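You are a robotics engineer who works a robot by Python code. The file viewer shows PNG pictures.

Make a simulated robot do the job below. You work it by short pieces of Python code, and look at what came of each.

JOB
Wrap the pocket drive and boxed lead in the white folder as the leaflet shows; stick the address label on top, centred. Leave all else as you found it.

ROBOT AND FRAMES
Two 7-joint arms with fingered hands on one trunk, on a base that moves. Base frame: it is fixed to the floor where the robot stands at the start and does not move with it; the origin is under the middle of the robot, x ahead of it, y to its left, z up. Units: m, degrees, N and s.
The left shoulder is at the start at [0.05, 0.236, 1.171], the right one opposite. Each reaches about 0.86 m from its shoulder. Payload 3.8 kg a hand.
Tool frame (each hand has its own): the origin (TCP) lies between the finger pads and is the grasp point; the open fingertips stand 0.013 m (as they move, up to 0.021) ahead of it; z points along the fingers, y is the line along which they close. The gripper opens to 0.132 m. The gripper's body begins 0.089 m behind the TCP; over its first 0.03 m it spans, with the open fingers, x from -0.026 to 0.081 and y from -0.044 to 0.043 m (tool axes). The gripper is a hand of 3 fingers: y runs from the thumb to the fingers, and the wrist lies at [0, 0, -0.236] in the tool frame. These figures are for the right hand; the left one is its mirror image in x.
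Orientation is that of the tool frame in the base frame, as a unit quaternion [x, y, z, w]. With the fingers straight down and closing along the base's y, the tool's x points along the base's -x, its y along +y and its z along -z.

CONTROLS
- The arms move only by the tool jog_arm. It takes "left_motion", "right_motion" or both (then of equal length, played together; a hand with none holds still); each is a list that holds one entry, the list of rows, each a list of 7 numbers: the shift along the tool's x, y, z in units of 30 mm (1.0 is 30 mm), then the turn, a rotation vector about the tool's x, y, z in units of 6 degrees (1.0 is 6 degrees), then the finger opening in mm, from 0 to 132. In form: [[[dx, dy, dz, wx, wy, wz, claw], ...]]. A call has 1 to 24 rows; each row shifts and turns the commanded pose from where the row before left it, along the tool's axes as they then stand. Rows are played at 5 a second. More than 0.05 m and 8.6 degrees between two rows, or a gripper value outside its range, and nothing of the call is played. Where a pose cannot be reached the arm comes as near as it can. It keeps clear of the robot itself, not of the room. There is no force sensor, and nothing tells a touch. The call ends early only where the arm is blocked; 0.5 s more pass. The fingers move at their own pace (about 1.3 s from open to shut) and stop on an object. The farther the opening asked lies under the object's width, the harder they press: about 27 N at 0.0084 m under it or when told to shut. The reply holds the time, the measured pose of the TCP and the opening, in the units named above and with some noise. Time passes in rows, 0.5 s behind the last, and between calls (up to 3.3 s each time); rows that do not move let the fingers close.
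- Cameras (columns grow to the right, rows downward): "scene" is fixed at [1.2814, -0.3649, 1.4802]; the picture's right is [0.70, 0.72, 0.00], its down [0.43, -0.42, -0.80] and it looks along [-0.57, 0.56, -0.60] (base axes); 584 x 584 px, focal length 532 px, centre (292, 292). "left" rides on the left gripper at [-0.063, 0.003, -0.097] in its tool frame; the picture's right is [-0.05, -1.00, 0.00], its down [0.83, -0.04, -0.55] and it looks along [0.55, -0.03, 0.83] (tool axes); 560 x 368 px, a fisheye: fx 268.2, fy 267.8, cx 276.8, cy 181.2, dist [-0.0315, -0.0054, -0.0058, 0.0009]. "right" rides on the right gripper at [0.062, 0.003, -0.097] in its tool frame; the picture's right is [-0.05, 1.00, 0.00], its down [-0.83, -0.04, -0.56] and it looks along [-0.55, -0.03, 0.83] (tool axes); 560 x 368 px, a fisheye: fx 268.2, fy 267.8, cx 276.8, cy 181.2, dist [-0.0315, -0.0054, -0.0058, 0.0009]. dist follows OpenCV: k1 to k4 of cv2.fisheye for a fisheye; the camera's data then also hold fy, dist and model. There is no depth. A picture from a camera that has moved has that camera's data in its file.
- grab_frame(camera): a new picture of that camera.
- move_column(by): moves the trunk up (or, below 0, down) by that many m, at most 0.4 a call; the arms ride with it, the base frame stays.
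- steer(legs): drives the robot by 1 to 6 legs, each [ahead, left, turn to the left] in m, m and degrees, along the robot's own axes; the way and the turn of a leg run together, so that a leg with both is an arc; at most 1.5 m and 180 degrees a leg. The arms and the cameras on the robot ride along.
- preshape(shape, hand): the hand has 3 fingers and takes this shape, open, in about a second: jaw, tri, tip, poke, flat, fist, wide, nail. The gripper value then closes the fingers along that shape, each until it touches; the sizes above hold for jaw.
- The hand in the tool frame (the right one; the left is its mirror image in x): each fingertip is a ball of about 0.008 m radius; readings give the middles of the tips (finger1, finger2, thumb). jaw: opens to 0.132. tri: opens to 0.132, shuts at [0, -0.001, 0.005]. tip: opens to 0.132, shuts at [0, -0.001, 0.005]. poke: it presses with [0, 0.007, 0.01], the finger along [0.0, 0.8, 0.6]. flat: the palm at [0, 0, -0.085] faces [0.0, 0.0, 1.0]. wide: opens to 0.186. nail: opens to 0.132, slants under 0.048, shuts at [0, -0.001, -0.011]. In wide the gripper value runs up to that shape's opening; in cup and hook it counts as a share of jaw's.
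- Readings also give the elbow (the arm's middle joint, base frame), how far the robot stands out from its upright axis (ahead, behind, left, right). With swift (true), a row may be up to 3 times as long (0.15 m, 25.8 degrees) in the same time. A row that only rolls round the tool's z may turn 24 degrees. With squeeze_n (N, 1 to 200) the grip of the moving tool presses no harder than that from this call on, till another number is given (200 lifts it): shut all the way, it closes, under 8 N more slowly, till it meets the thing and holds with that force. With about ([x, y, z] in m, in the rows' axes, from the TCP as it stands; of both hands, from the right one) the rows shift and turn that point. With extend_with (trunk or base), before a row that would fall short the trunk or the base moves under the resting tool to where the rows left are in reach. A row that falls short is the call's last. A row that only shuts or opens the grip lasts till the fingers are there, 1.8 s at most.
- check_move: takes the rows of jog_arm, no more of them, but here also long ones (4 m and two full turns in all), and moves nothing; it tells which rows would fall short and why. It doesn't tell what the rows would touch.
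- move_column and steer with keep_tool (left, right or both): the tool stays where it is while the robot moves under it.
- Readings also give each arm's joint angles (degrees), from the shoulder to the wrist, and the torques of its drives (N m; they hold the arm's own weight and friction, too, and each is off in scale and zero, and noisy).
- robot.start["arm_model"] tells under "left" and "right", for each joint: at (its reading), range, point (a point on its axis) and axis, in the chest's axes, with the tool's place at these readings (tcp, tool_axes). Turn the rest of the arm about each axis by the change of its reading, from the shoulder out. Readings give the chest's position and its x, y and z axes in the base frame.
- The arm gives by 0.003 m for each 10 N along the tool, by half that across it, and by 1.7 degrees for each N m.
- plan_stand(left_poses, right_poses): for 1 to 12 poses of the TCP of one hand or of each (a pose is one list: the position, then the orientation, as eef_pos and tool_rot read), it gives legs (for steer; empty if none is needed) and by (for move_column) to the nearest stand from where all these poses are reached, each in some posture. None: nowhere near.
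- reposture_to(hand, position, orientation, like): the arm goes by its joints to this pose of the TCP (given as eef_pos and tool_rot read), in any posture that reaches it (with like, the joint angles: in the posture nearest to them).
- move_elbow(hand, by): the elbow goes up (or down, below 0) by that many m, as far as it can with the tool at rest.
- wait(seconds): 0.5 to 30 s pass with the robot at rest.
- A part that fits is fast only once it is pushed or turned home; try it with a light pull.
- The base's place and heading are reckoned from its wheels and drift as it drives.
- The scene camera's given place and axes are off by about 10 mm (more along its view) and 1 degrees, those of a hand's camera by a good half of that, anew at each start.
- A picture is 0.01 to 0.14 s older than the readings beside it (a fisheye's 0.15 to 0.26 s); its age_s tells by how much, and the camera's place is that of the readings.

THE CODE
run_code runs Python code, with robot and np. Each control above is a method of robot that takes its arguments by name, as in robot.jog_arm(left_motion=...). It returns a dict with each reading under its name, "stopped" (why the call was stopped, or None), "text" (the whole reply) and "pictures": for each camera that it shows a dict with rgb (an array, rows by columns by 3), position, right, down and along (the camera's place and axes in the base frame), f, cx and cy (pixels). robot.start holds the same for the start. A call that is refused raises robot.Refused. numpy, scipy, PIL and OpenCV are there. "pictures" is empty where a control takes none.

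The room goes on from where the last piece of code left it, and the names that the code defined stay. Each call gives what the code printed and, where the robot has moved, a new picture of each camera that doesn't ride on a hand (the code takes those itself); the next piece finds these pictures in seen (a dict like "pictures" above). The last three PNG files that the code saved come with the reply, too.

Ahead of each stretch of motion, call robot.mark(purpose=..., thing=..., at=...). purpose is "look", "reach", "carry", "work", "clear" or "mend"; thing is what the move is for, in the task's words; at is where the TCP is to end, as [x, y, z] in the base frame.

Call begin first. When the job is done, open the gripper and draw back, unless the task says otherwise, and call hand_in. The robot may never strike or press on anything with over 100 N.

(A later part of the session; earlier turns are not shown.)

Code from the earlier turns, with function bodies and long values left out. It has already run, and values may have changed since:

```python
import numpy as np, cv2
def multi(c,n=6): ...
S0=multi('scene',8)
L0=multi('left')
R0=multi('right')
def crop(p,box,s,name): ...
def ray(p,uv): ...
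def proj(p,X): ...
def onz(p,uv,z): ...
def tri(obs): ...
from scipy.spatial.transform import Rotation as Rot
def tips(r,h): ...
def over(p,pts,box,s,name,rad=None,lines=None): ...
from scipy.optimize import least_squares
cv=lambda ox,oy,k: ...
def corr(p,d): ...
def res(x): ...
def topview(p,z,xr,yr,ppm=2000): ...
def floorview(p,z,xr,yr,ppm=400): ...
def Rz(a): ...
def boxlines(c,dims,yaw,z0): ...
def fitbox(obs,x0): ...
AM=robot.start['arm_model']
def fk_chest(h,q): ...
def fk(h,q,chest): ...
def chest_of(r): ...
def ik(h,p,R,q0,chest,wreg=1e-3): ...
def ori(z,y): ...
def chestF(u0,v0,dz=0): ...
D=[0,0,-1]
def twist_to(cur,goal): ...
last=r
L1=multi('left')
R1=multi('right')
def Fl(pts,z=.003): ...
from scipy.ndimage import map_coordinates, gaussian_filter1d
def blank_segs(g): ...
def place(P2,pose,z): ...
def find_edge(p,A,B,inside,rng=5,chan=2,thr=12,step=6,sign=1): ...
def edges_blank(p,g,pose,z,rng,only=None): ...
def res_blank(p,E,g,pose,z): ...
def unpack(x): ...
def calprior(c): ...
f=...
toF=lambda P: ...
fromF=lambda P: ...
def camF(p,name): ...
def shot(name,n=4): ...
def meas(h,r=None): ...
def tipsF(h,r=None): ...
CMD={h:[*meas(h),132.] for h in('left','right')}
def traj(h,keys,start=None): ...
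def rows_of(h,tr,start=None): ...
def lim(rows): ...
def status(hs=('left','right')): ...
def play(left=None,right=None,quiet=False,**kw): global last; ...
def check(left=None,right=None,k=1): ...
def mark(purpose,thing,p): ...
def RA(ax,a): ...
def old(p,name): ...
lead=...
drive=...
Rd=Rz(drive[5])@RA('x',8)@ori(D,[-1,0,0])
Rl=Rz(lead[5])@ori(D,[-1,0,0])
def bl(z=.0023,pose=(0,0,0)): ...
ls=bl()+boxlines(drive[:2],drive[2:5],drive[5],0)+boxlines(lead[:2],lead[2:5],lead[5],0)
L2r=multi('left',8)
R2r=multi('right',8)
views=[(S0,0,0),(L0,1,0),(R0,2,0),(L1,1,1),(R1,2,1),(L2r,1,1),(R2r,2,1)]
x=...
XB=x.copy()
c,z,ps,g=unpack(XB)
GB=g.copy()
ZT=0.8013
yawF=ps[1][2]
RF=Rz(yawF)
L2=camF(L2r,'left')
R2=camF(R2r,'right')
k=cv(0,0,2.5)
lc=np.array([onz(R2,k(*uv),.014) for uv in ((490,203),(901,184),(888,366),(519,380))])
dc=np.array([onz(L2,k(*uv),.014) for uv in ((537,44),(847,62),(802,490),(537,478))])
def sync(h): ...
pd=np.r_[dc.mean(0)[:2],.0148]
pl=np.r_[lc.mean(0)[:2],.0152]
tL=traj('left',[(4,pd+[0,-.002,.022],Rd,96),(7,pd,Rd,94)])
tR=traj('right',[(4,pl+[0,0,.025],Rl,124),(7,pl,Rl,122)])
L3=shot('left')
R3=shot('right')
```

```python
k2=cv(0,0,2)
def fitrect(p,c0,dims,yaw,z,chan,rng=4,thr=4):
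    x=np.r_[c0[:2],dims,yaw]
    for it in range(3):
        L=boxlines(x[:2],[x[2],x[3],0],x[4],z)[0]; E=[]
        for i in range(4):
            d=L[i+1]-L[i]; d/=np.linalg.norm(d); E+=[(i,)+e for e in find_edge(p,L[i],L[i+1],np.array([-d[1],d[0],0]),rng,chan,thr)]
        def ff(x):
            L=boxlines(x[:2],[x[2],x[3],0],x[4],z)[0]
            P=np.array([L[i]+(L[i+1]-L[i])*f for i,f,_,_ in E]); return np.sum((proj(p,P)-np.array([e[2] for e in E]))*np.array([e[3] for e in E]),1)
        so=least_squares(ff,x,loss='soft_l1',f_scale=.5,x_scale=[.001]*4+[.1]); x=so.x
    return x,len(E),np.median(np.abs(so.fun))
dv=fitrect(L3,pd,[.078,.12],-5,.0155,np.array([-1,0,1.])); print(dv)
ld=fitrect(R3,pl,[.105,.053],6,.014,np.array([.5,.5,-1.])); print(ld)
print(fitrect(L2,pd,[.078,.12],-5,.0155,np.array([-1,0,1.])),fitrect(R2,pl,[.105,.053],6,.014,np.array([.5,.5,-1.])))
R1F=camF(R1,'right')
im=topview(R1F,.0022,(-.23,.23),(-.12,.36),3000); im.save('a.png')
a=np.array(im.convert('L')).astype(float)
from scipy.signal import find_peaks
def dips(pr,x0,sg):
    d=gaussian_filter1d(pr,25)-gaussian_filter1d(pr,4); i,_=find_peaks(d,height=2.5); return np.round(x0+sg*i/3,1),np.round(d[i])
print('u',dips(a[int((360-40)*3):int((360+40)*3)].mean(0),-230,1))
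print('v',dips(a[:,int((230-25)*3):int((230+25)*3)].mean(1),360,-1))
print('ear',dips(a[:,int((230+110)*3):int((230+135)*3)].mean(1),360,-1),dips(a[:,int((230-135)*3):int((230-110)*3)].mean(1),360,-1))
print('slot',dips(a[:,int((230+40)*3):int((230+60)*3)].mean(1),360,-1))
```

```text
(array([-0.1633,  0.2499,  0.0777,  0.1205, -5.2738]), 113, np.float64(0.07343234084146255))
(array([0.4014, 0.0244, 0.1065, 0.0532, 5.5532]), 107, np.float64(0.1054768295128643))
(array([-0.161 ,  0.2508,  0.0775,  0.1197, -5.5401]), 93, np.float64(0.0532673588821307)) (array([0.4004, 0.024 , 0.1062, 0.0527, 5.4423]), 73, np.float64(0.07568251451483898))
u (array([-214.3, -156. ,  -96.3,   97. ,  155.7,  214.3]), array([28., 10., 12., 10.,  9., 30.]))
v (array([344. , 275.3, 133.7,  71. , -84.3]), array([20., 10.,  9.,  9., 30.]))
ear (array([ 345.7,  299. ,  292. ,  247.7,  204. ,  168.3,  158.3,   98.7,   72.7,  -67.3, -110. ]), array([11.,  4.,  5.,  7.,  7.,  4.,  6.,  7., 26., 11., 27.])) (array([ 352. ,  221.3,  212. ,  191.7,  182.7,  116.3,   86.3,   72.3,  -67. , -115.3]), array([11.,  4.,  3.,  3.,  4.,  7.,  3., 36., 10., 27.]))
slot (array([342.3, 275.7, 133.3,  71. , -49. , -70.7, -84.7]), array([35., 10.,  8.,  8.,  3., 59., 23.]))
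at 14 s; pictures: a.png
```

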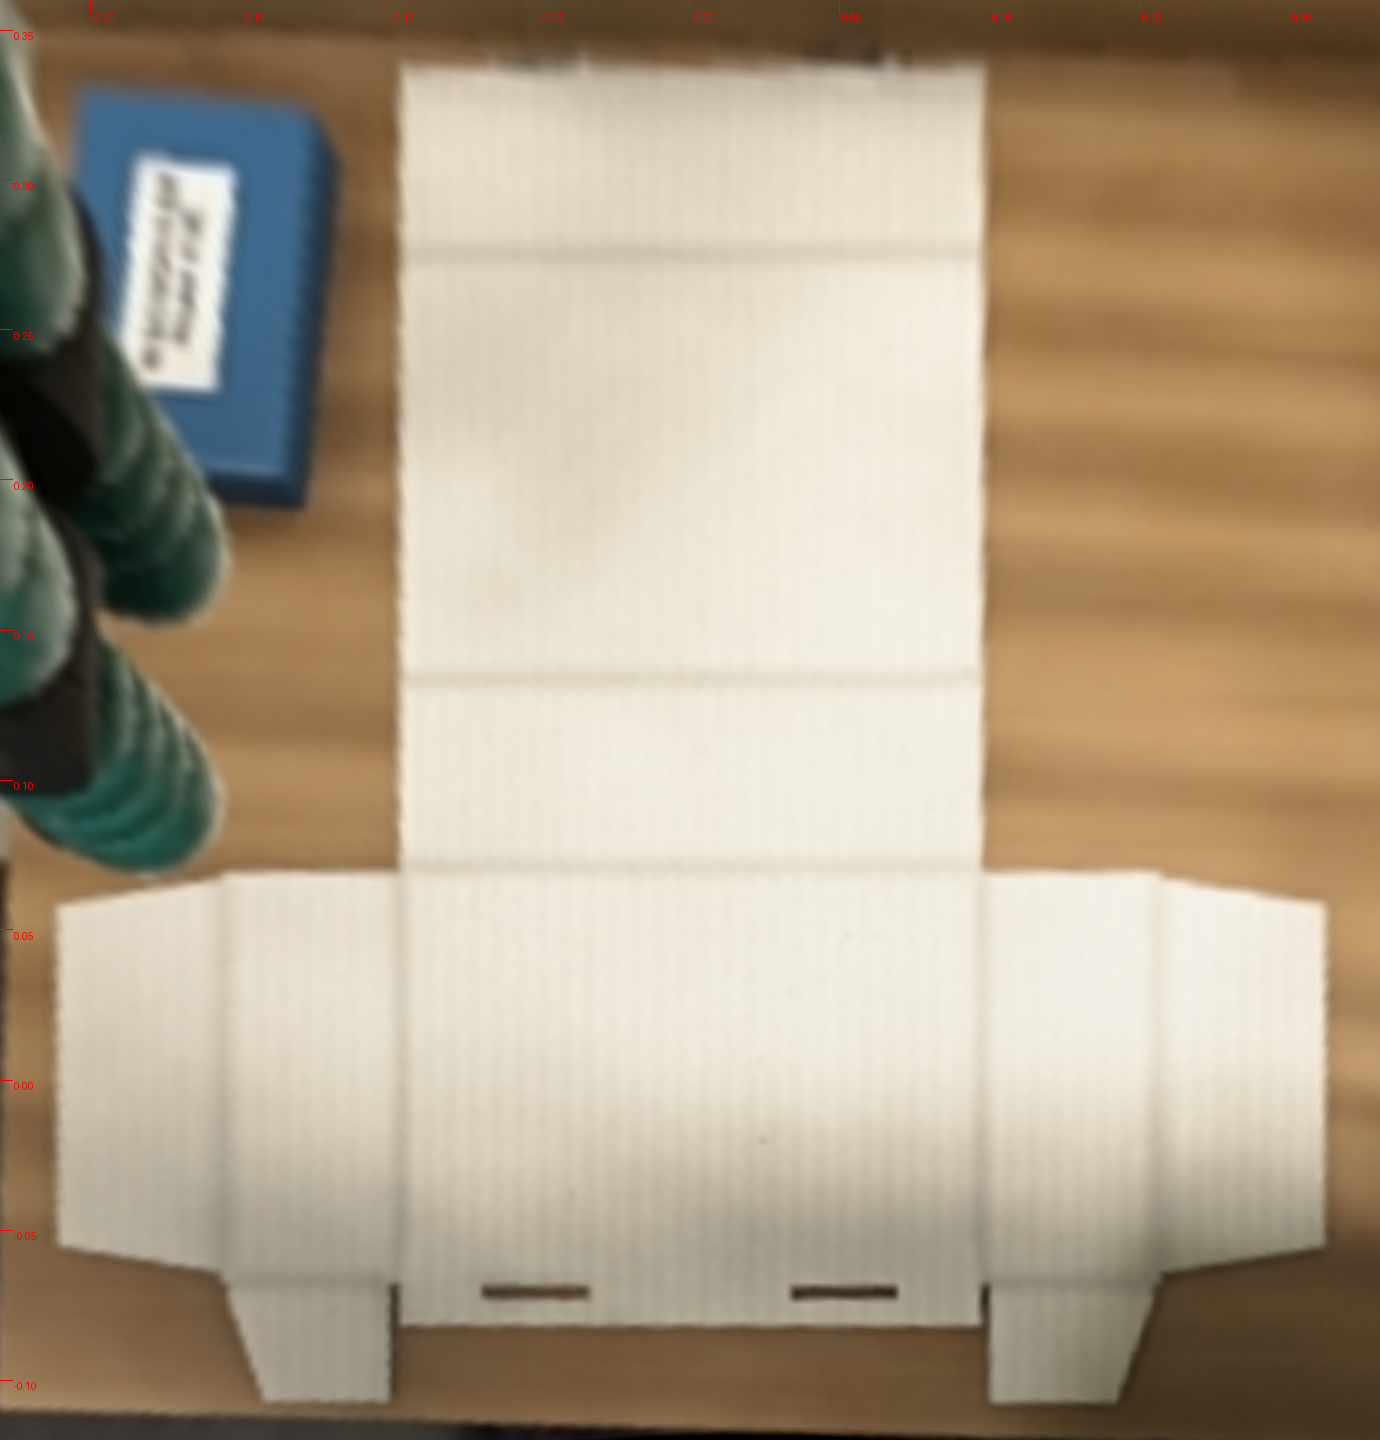

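```python
CMD['left'][0]=CMD['left'][0]+np.array([-.0009,.0019,0])
def carry_pose(h,c_from,yaw_from,c_to,yaw_to,dz):
    p,R=meas(h); Q=Rz(yaw_to-yaw_from); return np.r_[c_to,dz]+Q@(p-np.r_[c_from,0]),Q@R
pL,RL=carry_pose('left',[-.1625,.2502],84.7,[0,.030],0,.0028)
pR,RR=carry_pose('right',[.401,.0243],5.5,[0,-.037],0,.0028)
print(pL,pR)
up=lambda h:np.array([0,0,h])
kL=[(4,CMD['left'][0]+[.004,-.008,.04],None,None),(17,pL+up(.03),RL,None),(21,pL,RL,None)]
check(traj('left',kL))
check(traj('left',kL+[(25,pL+up(.05),None,None),(40,[-.19,0,.05],ori(D,[1,0,0]),None),(44,[-.19,0,.005],None,None)]))
check(traj('left',kL+[(25,pL+up(.05),None,None),(40,[-.19,0,.05],ori(D,[1,0,0]),None),(44,[-.19,0,.005],None,None),(60,[-.05,0,.09],ori([.5,0,-1],[1,0,0]),None)]))
def chF(): 
    cp,cR=chest_of(last); return toF(cp),RF.T@cR
def swivel_scan(h,p,R,q0,step=10,n=30,sg=-1):
    q=np.array(q0,float); ch=chF(); rg=np.array(AM[h]['range'])
    for i in range(n):
        t=q[2]+sg*step
        def ff(q):
            pp,RR,_=fk(h,q,ch); return np.r_[(pp-p)*100,Rot.from_matrix(R.T@RR).as_rotvec()*20,q[2]-t]
        q=least_squares(ff,q).x
        print(np.round(q),np.round(fk(h,q,ch)[2][3]*1000),'' if np.all((q>rg[:,0])&(q<rg[:,1])) else 'LIMIT')
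swivel_scan('left',*meas('left'),last['left_joint angles'],20,10)
```

```text
[0.0022 0.029  0.0179] [-0.0011 -0.0379  0.0178]
left 21 (np.float64(30.0), np.float64(10.2))
every row is in reach
left fingertips at the last pose, as now bent (base frame): [[0.514, 0.147, 0.815], [0.49, 0.143, 0.812], [0.515, 0.056, 0.814]]
left 44 (np.float64(30.0), np.float64(10.2))
every row is in reach
left fingertips at the last pose, as now bent (base frame): [[0.365, 0.042, 0.8], [0.362, 0.066, 0.801], [0.275, 0.043, 0.801]]
left 60 (np.float64(30.0), np.float64(10.2))
every row is in reach
left fingertips at the last pose, as now bent (base frame): [[0.503, 0.059, 0.905], [0.499, 0.083, 0.906], [0.421, 0.061, 0.866]]
[ 89. -15.  80.  60. -59. -85.  64.] [-79. -68. 251.] 
[ 80. -12.  60.  59. -44. -92.  70.] [-102.  -73.  219.] 
[ 73.  -6.  40.  59. -27. -98.  78.] [-137.  -74.  193.] 
[  68.    3.   20.   59.   -8. -101.   88.] [-180.  -72.  179.] 
[  67.   13.   -0.   59.   14. -100.   99.] [-229.  -66.  182.] 
[ 68.  23. -20.  59.  35. -96. 110.] [-272.  -57.  203.] 
[ 73.  32. -40.  59.  53. -88. 118.] [-303.  -46.  237.] 
[ 81.  38. -60.  59.  70. -79. 123.] [-319.  -36.  278.] 
[ 89.  41. -80.  60.  85. -69. 125.] [-319.  -27.  320.] 
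[  98.   41. -100.   60.  101.  -60.  124.] [-307.  -20.  360.]
at 14 s; pictures: scene
```

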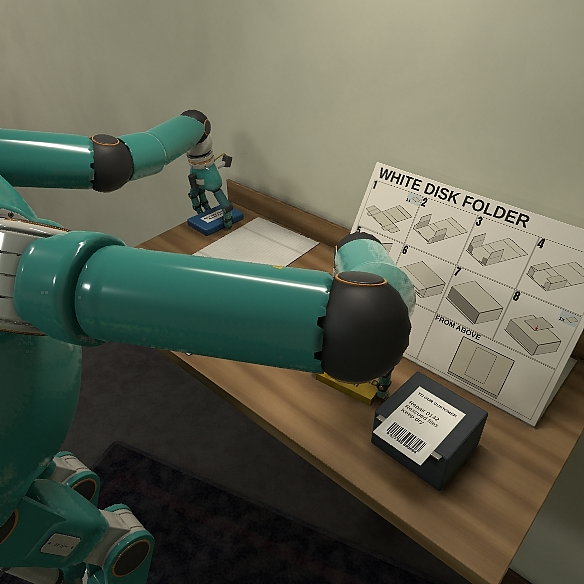

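```python
base=kL+[(25,pL+up(.05),None,None)]
for sg in (1,-1):
    t=traj('left',kL)[2::3]
    t+=[(pL,Rz(sg*20*i)@RL,60) for i in range(1,17)]
    print(sg,robot.check_move(left_motion=[rows_of('left',t)])['text'].split('\n')[0])
for q0 in ([130,-20,130,100,-70,-90,-40],[83,35,-76,106,73,-86,70]):
    q,e1,e2=ik('left',pL,RL,np.array(q0,float),chF()); print(np.round(q),e1,e2,fk('left',q,chF())[2][3])
kR=[(4,CMD['right'][0]+[-.004,0,.04],None,None),(21,[.25,-.03,.06],RR,None),(25,None,None,None)]
check(traj('left',kL+[(25,pL+up(.05),None,None),(40,[-.19,0,.05],ori(D,[1,0,0]),None),(44,[-.19,0,.005],None,None),(60,[-.07,0,.09],ori([.3,0,-1],[1,0,0]),None)]),
 traj('right',kR+[(40,[.19,0,.05],ori(D,[-1,0,0]),None),(44,[.19,0,.005],None,None),(60,[.07,0,.09],ori([-.3,0,-1],[-1,0,0]),None)]))
```

```text
1 left hand would fall short: row 13, 14, 15, 16, 17, 18, 19, 20, 21, 22 (row 13: joint 6, 7 at its end (1 is at the shoulder); short by 0.002 m and 17.0 degrees; another posture of the arm reaches the last pose; with extend_with the robot looks for a place from which the rows are in reach)
-1 left hand would fall short: row 21, 22, 23 (row 21: joint 7 at its end (1 is at the shoulder); short by 0.0 m and 5.0 degrees; another posture of the arm reaches the last pose; with extend_with the robot looks for a place from which the rows are in reach)
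[125. -23. 147.  81. -93. -81. -30.] 53.189731816405946 16.95447564899865 [ 0.0073 -0.1066  0.3822]
[ 84.  40. -76. 105.  77. -75.  84.] 0.0005742510511081521 0.00026884641879059427 [-0.3216 -0.0331  0.2922]
left 60 (np.float64(30.0), np.float64(10.2))
right 60 (np.float64(15.4), np.float64(1.5))
every row is in reach
left fingertips at the last pose, as now bent (base frame): [[0.485, 0.057, 0.898], [0.481, 0.081, 0.899], [0.397, 0.058, 0.873]]
right fingertips at the last pose, as now bent (base frame): [[0.523, 0.065, 0.903], [0.52, 0.088, 0.903], [0.632, 0.09, 0.87]]
at 14 s; pictures: scene
```

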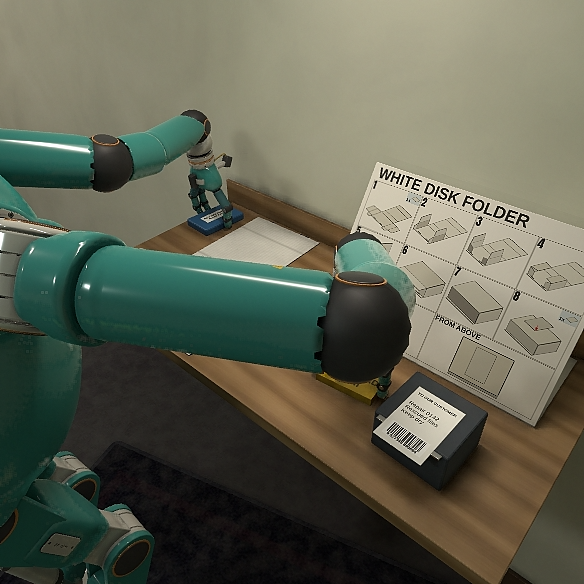

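```python
p0=CMD['left'][0]
tL=traj('left',[(4,p0+[.004,-.008,.035],Rz(-5)@CMD['left'][1],None),(19,pL+[-.004,.006,.035],Rz(5)@RL,None),(23,pL+up(.010),RL,None)])
tR=traj('right',[(5,CMD['right'][0]+[-.006,0,.035],None,None),(23,[.24,-.03,.06],RR,None)])
check(tL,tR)
mark('carry','pocket drive',pL)
play(tL,tR)
L4=shot('left'); R4=shot('right')
ls=bl()+boxlines([0,.030],[.120,.0776,.0155],0,.0128)
over(L4,None,(0,0,560,368),2,'a.png',lines=ls); over(R4,None,(0,0,560,368),2,'b.png',lines=ls)
print(fitrect(L4,[0,.03],[.12,.078],0,.0155+meas('left')[0][2]-.015,np.array([-1,0,1.])))
```

```text
left 23 (np.float64(24.5), np.float64(6.7))
right 23 (np.float64(12.6), np.float64(0.4))
every row is in reach
left fingertips at the last pose, as now bent (base frame): [[0.514, 0.147, 0.825], [0.49, 0.143, 0.823], [0.515, 0.056, 0.824]]
right fingertips at the last pose, as now bent (base frame): [[0.695, 0.055, 0.856], [0.692, 0.079, 0.856], [0.809, 0.082, 0.857]]
["left joints allow a turn about the tool's z of: [250.0, -110.0]", "right joints allow a turn about the tool's z of: [190.0, -150.0]"]
t 22.1 chest [  10. -386.  358.]
left TCP [ 4.1 28.8 29. ] err [ 1.9 -0.1  1.1] [ 0.2 -0.  -0.2] gap 0.0732 q [65.9, 30.6, -50.7, 104.4, 62.7, -97.6, 76.5] elb [-308.  -70.  196.]
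    tips [[16.6, 71.5, 24.9], [-7.1, 71.7, 23.0], [5.4, -18.0, 24.9]] tq [10.37, 4.33, 5.51, 1.93, -0.08, 0.28, -0.14]
right TCP [240.2 -27.8  61.2] err [0.2 2.2 1.2] [-0.1  0.1 -0. ] gap 0.0991 q [77.2, 73.5, -71.0, 128.0, 81.4, -80.3, -18.9] elb [ 505. -152.  353.]
    tips [[184.0, -39.9, 54.5], [183.7, -15.4, 55.3], [300.6, -27.7, 56.4]] tq [8.38, 6.35, 3.97, 0.67, 0.08, 0.04, -0.08]
(array([0.0023, 0.0292, 0.1196, 0.0771, 0.1909]), 123, np.float64(0.12429180091627995))
at 22 s; pictures: scene, a.png, b.png
```

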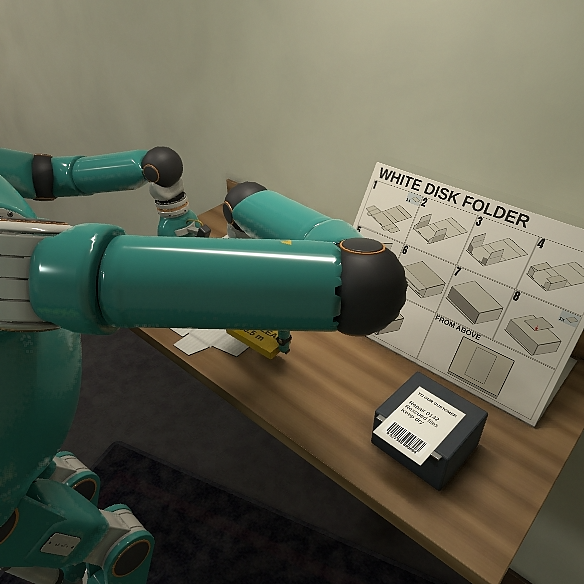

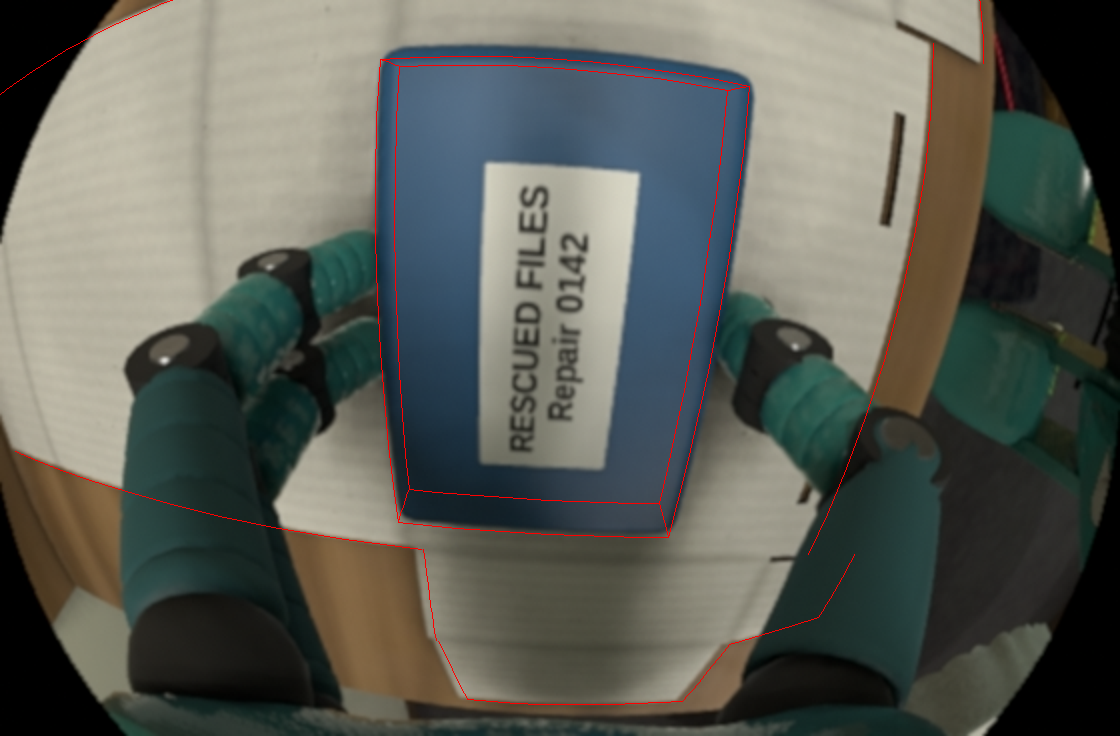

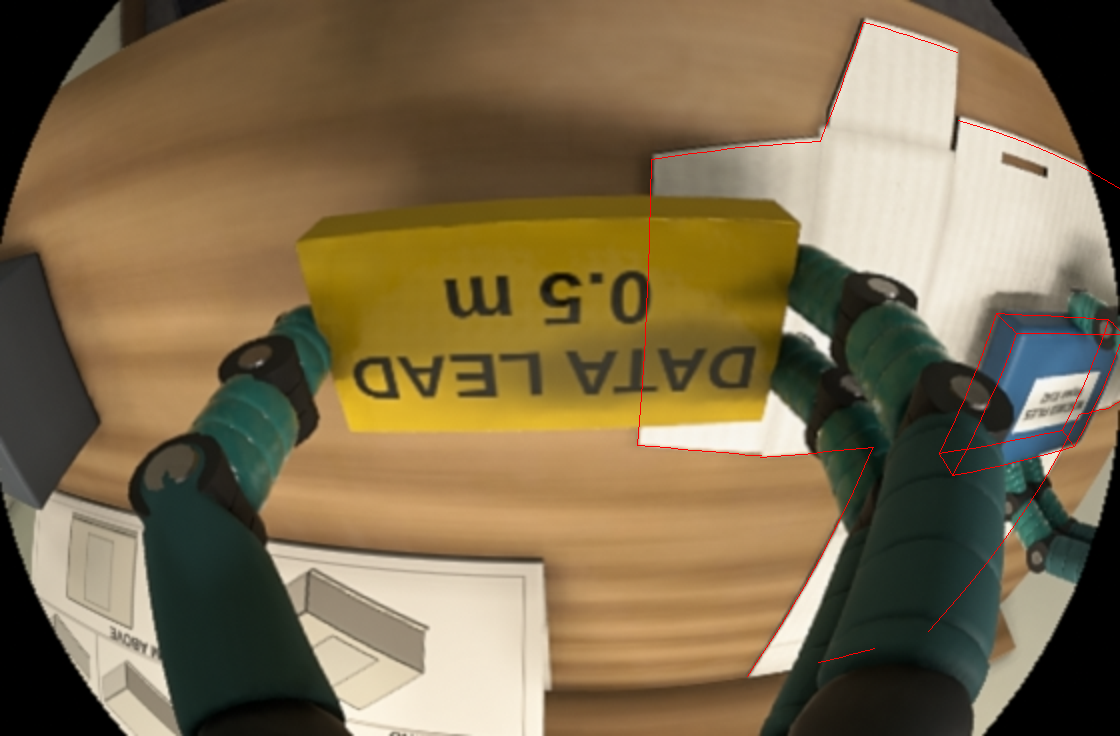

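```python
p0=CMD['left'][0]+[-.0015,.0013,-.0116]
mark('carry','pocket drive',p0)
ok=play(traj('left',[(3,p0,None,None),(4,None,None,None),(5,None,None,92)]))
RLf=ori(D,[1,0,0]); RRf=ori(D,[-1,0,0])
if ok:
    tL=traj('left',[(4,p0+[-.004,0,.04],None,96),(19,[-.185,0,.05],RLf,80)])
    tR=traj('right',[(5,None,None,None),(18,pR+[.008,-.003,.032],RR,None),(22,pR+up(.010)+[0,-.002,0],RR,None)])
    check(tL,tR)
    mark('carry','boxed lead',pR)
    play(tL,tR)
    L4=shot('left'); R4=shot('right')
    ls=bl()+boxlines([0,.030],[.120,.0776,.0155],0,.0022)
    over(L4,None,(0,0,560,368),2,'a.png',lines=ls); over(R4,None,(0,0,560,368),2,'b.png',lines=ls)
    print(fitrect(R4,[0,-.037],[.106,.053],0,.014+meas('right')[0][2]-.015,np.array([.5,.5,-1.])))
```

```text
["left joints allow a turn about the tool's z of: [250.0, -110.0]"]
t 24.6 chest [  10. -386.  358.]
left TCP [ 1.5 29.4 17. ] err [ 0.8 -0.9  0.7] [ 0.7 -0.  -0. ] gap 0.095 q [64.8, 30.7, -51.5, 104.0, 61.3, -96.3, 75.7] elb [-305.  -75.  190.]
    tips [[12.8, 82.7, 13.4], [-10.3, 87.2, 11.4], [2.9, -25.3, 12.1]] tq [9.46, 5.57, 4.29, 1.61, -0.05, 0.06, 0.02]
left 22 (np.float64(17.2), np.float64(9.2))
right 22 (np.float64(26.1), np.float64(0.0))
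every row is in reach
left fingertips at the last pose, as now bent (base frame): [[0.38, 0.044, 0.845], [0.382, 0.068, 0.846], [0.271, 0.042, 0.847]]
right fingertips at the last pose, as now bent (base frame): [[0.457, 0.016, 0.825], [0.454, 0.039, 0.825], [0.571, 0.042, 0.826]]
Traceback (most recent call last):
  File "code20", line 11, in <module>
    play(tL,tR)
    ~~~~^^^^^^^
  File "code12", line 46, in play
    last=robot.jog_arm(**a,**kw)
Refused: row 11 steps farther than a row can; nothing moved
at 25 s; pictures: scene
```

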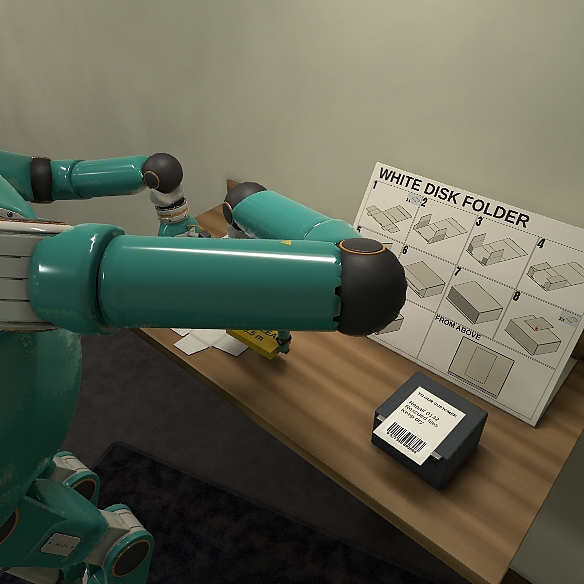

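```python
tL=traj('left',[(4,p0+[-.004,0,.04],None,96),(22,[-.185,0,.05],RLf,80)])
tR=traj('right',[(6,None,None,None),(19,pR+[.008,-.003,.032],RR,None),(23,pR+up(.010)+[0,-.002,0],RR,None)])
check(tL,tR)
mark('carry','boxed lead',pR)
play(tL,tR)
L4=shot('left'); R4=shot('right')
ls=bl()+boxlines([0,.030],[.120,.0776,.0155],0,.0022)
over(L4,None,(0,0,560,368),2,'a.png',lines=ls); over(R4,None,(0,0,560,368),2,'b.png',lines=ls)
print(fitrect(R4,[0,-.037],[.106,.053],0,.014+meas('right')[0][2]-.015,np.array([.5,.5,-1.])))
```

```text
left 23 (np.float64(14.3), np.float64(7.7))
right 23 (np.float64(26.1), np.float64(0.0))
every row is in reach
left fingertips at the last pose, as now bent (base frame): [[0.379, 0.044, 0.845], [0.381, 0.068, 0.846], [0.271, 0.042, 0.847]]
right fingertips at the last pose, as now bent (base frame): [[0.457, 0.016, 0.825], [0.454, 0.039, 0.825], [0.571, 0.042, 0.826]]
["left joints allow a turn about the tool's z of: [150.0, -200.0]", "right joints allow a turn about the tool's z of: [180.0, -180.0]"]
t 29.5 chest [  10. -386.  358.]
left TCP [-185.2   -0.6   50.2] err [-0.2 -0.6  0.2] [ 0.1  0.1 -0.1] gap 0.0812 q [62.2, 62.7, -51.8, 122.9, 74.9, -93.6, -19.1] elb [-455. -124.  273.]
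    tips [[-137.6, -12.9, 45.1], [-137.0, 11.9, 44.8], [-235.3, -0.6, 46.9]] tq [8.09, 10.48, 5.52, 0.92, -0.01, 0.07, -0.04]
right TCP [ -1.4 -36.   30. ] err [-0.3  3.9  2.2] [-0.1  0.1 -0.1] gap 0.0991 q [87.6, 29.2, -77.6, 108.4, 75.4, -86.9, 5.8] elb [298. -37. 290.]
    tips [[-57.7, -48.1, 23.3], [-57.9, -23.6, 24.1], [59.0, -36.0, 25.2]] tq [10.81, 3.5, 4.6, 2.15, 0.07, 0.14, -0.11]
(array([ 0.0005, -0.0362,  0.1061,  0.0531,  0.009 ]), 108, np.float64(0.0836648324150669))
at 30 s; pictures: scene, a.png, b.png
```

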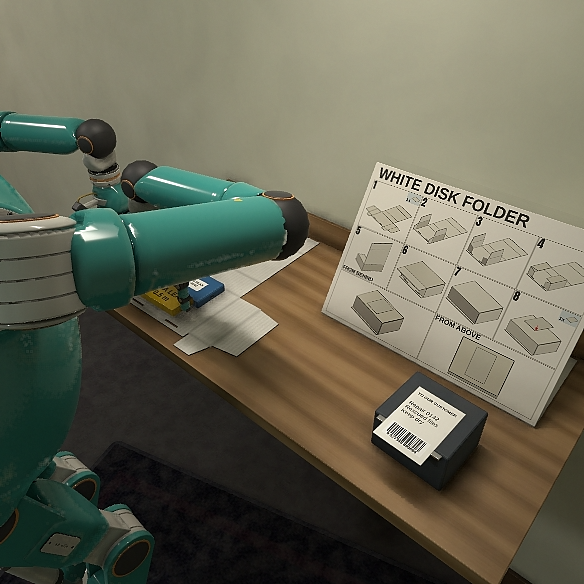

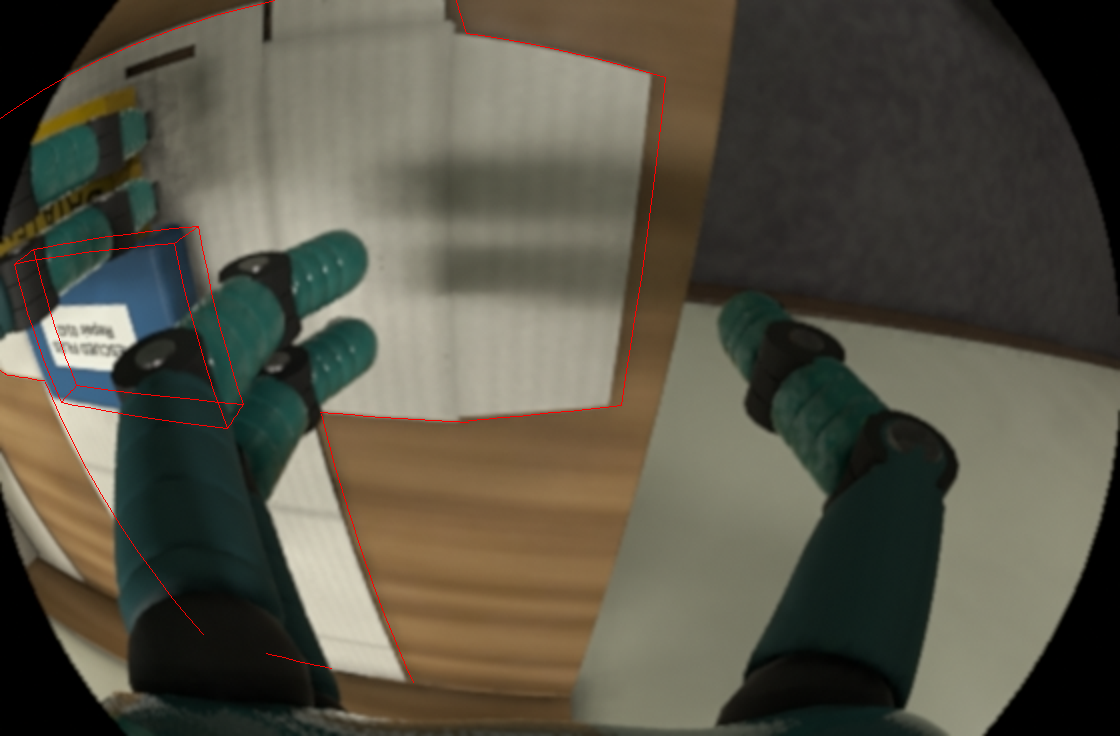

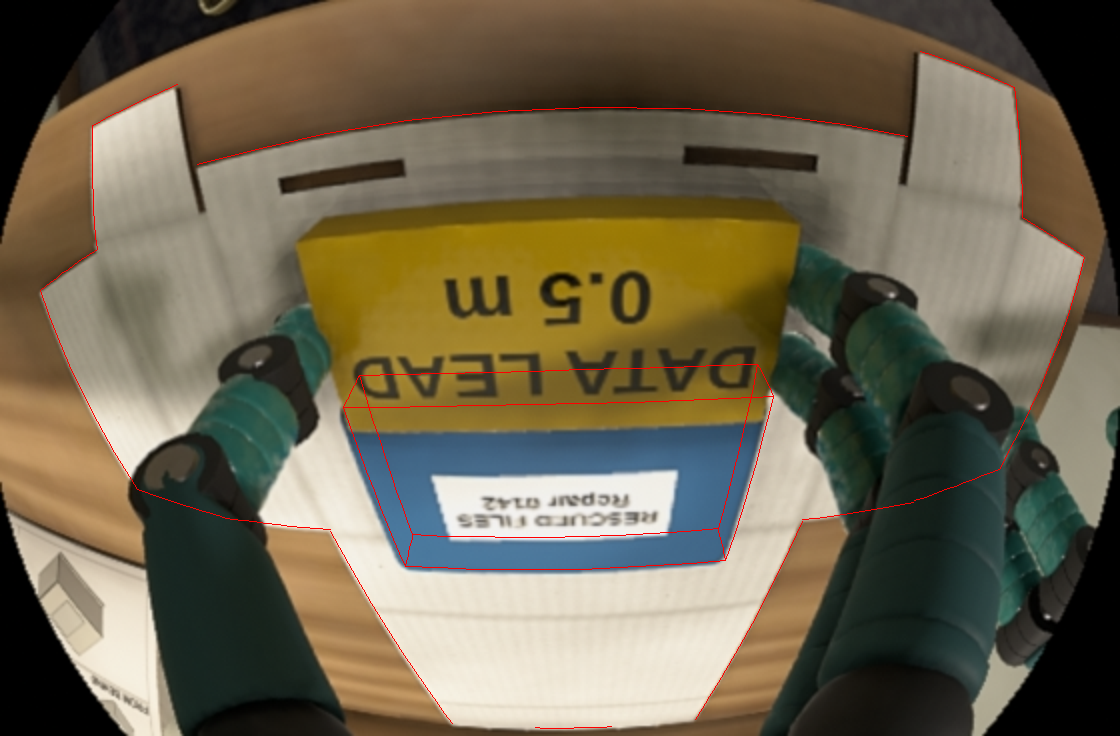

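```python
L5r=multi('left',8); R5r=multi('right',8)
p0=CMD['right'][0]+[-.0003,-.001,-.0127]
mark('carry','boxed lead',p0)
ok=play(right=traj('right',[(3,p0,None,None),(4,None,None,None),(5,None,None,120)]))
if ok:
    sync('right'); p0=CMD['right'][0]
    mark('reach','right side flap of the folder',[.185,0,.05])
    play(right=traj('right',[(3,p0+[.003,0,.032],None,None),(13,[.185,0,.05],RRf,None)]))
    R6r=multi('right',8)
    over(camF(R6r,'right'),None,(0,0,560,368),2,'b.png',lines=ls+boxlines([0,-.037],[.106,.053,.014],0,.0022))
```

```text
["right joints allow a turn about the tool's z of: [180.0, -180.0]"]
t 31.7 chest [  10. -386.  358.]
right TCP [ -2.9 -38.5  16.6] err [-1.5  2.4  1.5] [-0.1  0.1 -0. ] gap 0.1206 q [86.5, 28.7, -78.6, 107.9, 73.9, -86.0, 5.8] elb [293. -33. 282.]
    tips [[-70.9, -50.9, 11.6], [-70.5, -26.9, 12.1], [66.3, -38.4, 12.9]] tq [10.89, 2.82, 4.44, 1.82, 0.12, 0.11, -0.12]
["right joints allow a turn about the tool's z of: [190.0, -150.0]"]
t 34.6 chest [  10. -386.  358.]
right TCP [185.6  -0.3  48.5] err [ 0.6 -0.3 -1.5] [-0.   0.   0.2] gap 0.1206 q [80.7, 61.8, -73.1, 120.2, 79.9, -82.1, -15.1] elb [ 463. -103.  333.]
    tips [[117.7, -12.7, 43.6], [118.1, 11.3, 44.1], [255.6, -0.6, 45.0]] tq [9.73, 5.81, 4.41, 1.51, 0.11, 0.03, -0.09]
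at 35 s; pictures: scene, b.png
```

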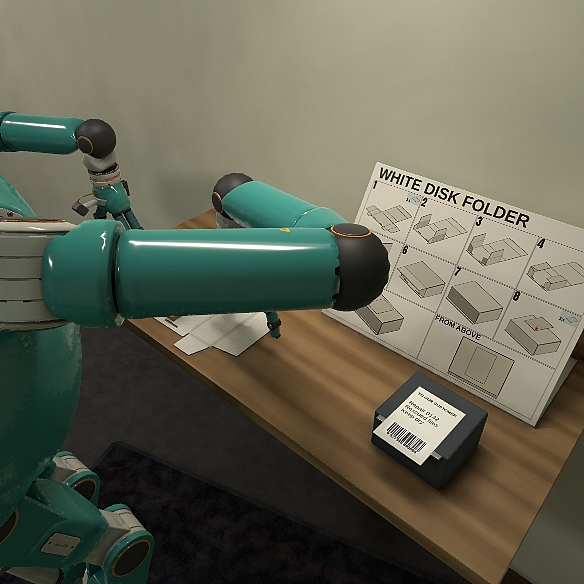

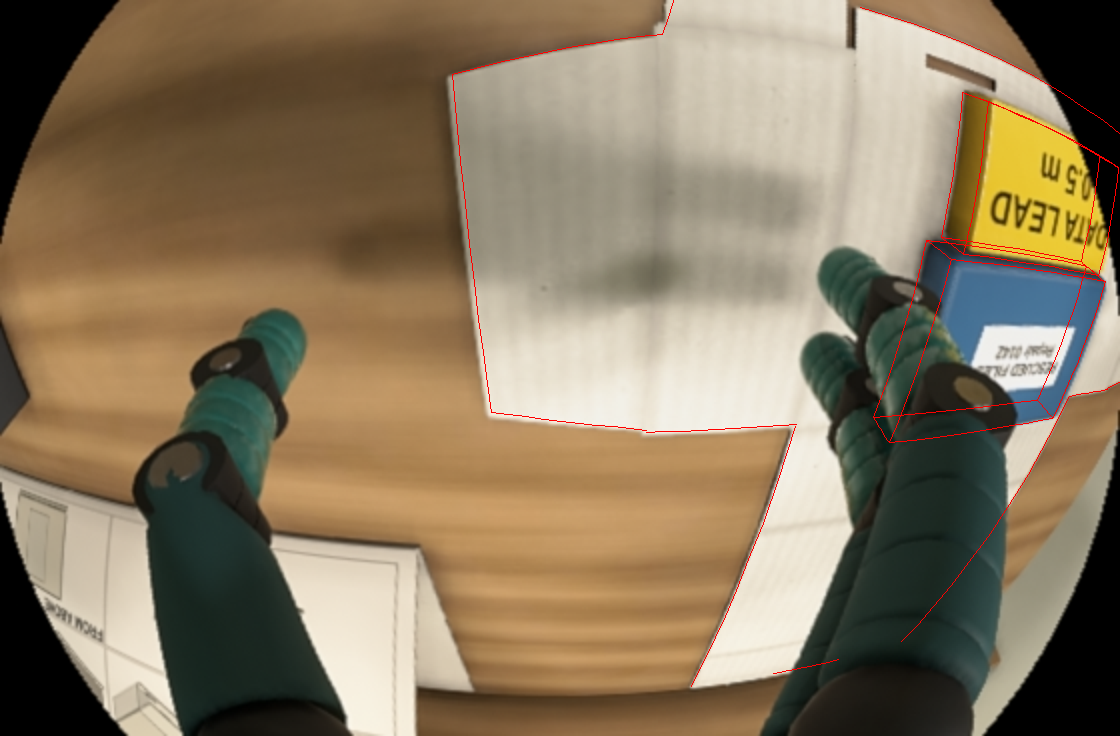

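```python
mark('reach','side flaps of the folder',[.185,0,.01])
last=robot.preshape(shape='nail',hand='left'); print(last['left_finger_gap'],last['left_fingertips'])
last=robot.preshape(shape='nail',hand='right'); print(last['text'])
CMD['left'][2]=CMD['right'][2]=132
play(traj('left',[(5,[-.188,0,.03],None,46)]),traj('right',[(5,[.188,0,.03],None,46)]))
print(last['left_fingertips'],last['right_fingertips'])
L7r=multi('left',8); R7r=multi('right',8); L7=camF(L7r,'left'); R7=camF(R7r,'right')
over(L7,tipsF('left'),(130,60,430,260),5,'a.png',.008,lines=bl()); over(R7,tipsF('right'),(130,60,430,260),5,'b.png',.008,lines=bl())
```

```text
0.128 [[-0.0125, 0.0717, 0.0055], [0.0128, 0.0723, 0.0063], [0.0001, -0.0736, 0.0048]]
time_s: 36.4
left_eef_pos: [0.3249, 0.0484, 0.8515]
left_tool_rot: [0.661, 0.751, 0.001, -0.001]
left_finger_gap: 0.1314
left_shape: nail
left_fingertips: [[-0.0117, 0.0745, 0.005], [0.0121, 0.0741, 0.005], [0.0008, -0.0762, 0.0036]]
left_joint angles: [62.2, 62.7, -51.8, 122.9, 74.9, -93.6, -19.1]
left_joint torques: [8.34, 10.32, 5.37, 0.8, -0.02, 0.05, -0.1]
left_elbow: [0.0728, -0.1077, 1.0742]
right_eef_pos: [0.6924, 0.095, 0.8499]
right_tool_rot: [0.751, -0.66, 0.0, -0.001]
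right_finger_gap: 0.1322
right_shape: nail
right_fingertips: [[0.0115, 0.0749, 0.0046], [-0.0112, 0.0735, 0.0046], [0.0005, -0.0749, 0.0038]]
right_joint angles: [80.7, 61.8, -73.2, 120.2, 79.9, -82.2, -15.0]
right_joint torques: [9.52, 5.8, 4.35, 1.23, 0.12, 0.1, -0.11]
right_elbow: [0.9786, 0.0245, 1.1336]
trunk travel left (down, up): [-0.454, 0.028]
robot x, y, heading: [0.5684, -0.3108, 95.6]
stands out: [0.438, 0.28, 0.541, 0.51]
chest position: [0.5668, -0.3094, 1.1595]
chest axes: [[-0.0988, 0.9641, -0.2465], [-0.9948, -0.1019, 0.0], [-0.0251, 0.2452, 0.9691]]
["left joints allow a turn about the tool's z of: [150.0, -200.0]", "right joints allow a turn about the tool's z of: [190.0, -160.0]"]
t 37.9 chest [  10. -386.  358.]
left TCP [-187.7   -1.1   28.5] err [ 0.3 -1.1 -1.5] [ 0.2 -0.   0.1] gap 0.0585 q [60.2, 62.3, -53.1, 121.8, 72.2, -91.6, -20.2] elb [-458. -130.  265.]
    tips [[-156.2, -12.9, 39.0], [-154.4, 11.1, 36.2], [-229.7, -1.6, 26.8]] tq [8.51, 10.26, 5.5, 1.12, 0.0, 0.03, -0.05]
right TCP [189.   -0.2  29.9] err [ 1.  -0.2 -0.1] [ 0.1 -0.1  0.1] gap 0.0593 q [78.6, 61.3, -74.3, 119.2, 77.3, -80.6, -15.6] elb [ 461. -109.  321.]
    tips [[155.7, -11.9, 37.8], [156.4, 12.1, 37.7], [232.3, -0.3, 29.4]] tq [9.79, 5.8, 4.25, 1.64, 0.15, 0.06, -0.1]
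[[-0.0119, 0.0315, -0.0105], [0.0121, 0.0333, -0.0077], [-0.0005, -0.042, 0.0017]] [[0.0116, 0.0333, -0.008], [-0.0124, 0.0325, -0.0078], [0.0001, -0.0433, 0.0006]]
at 38 s; pictures: scene, a.png, b.png
```

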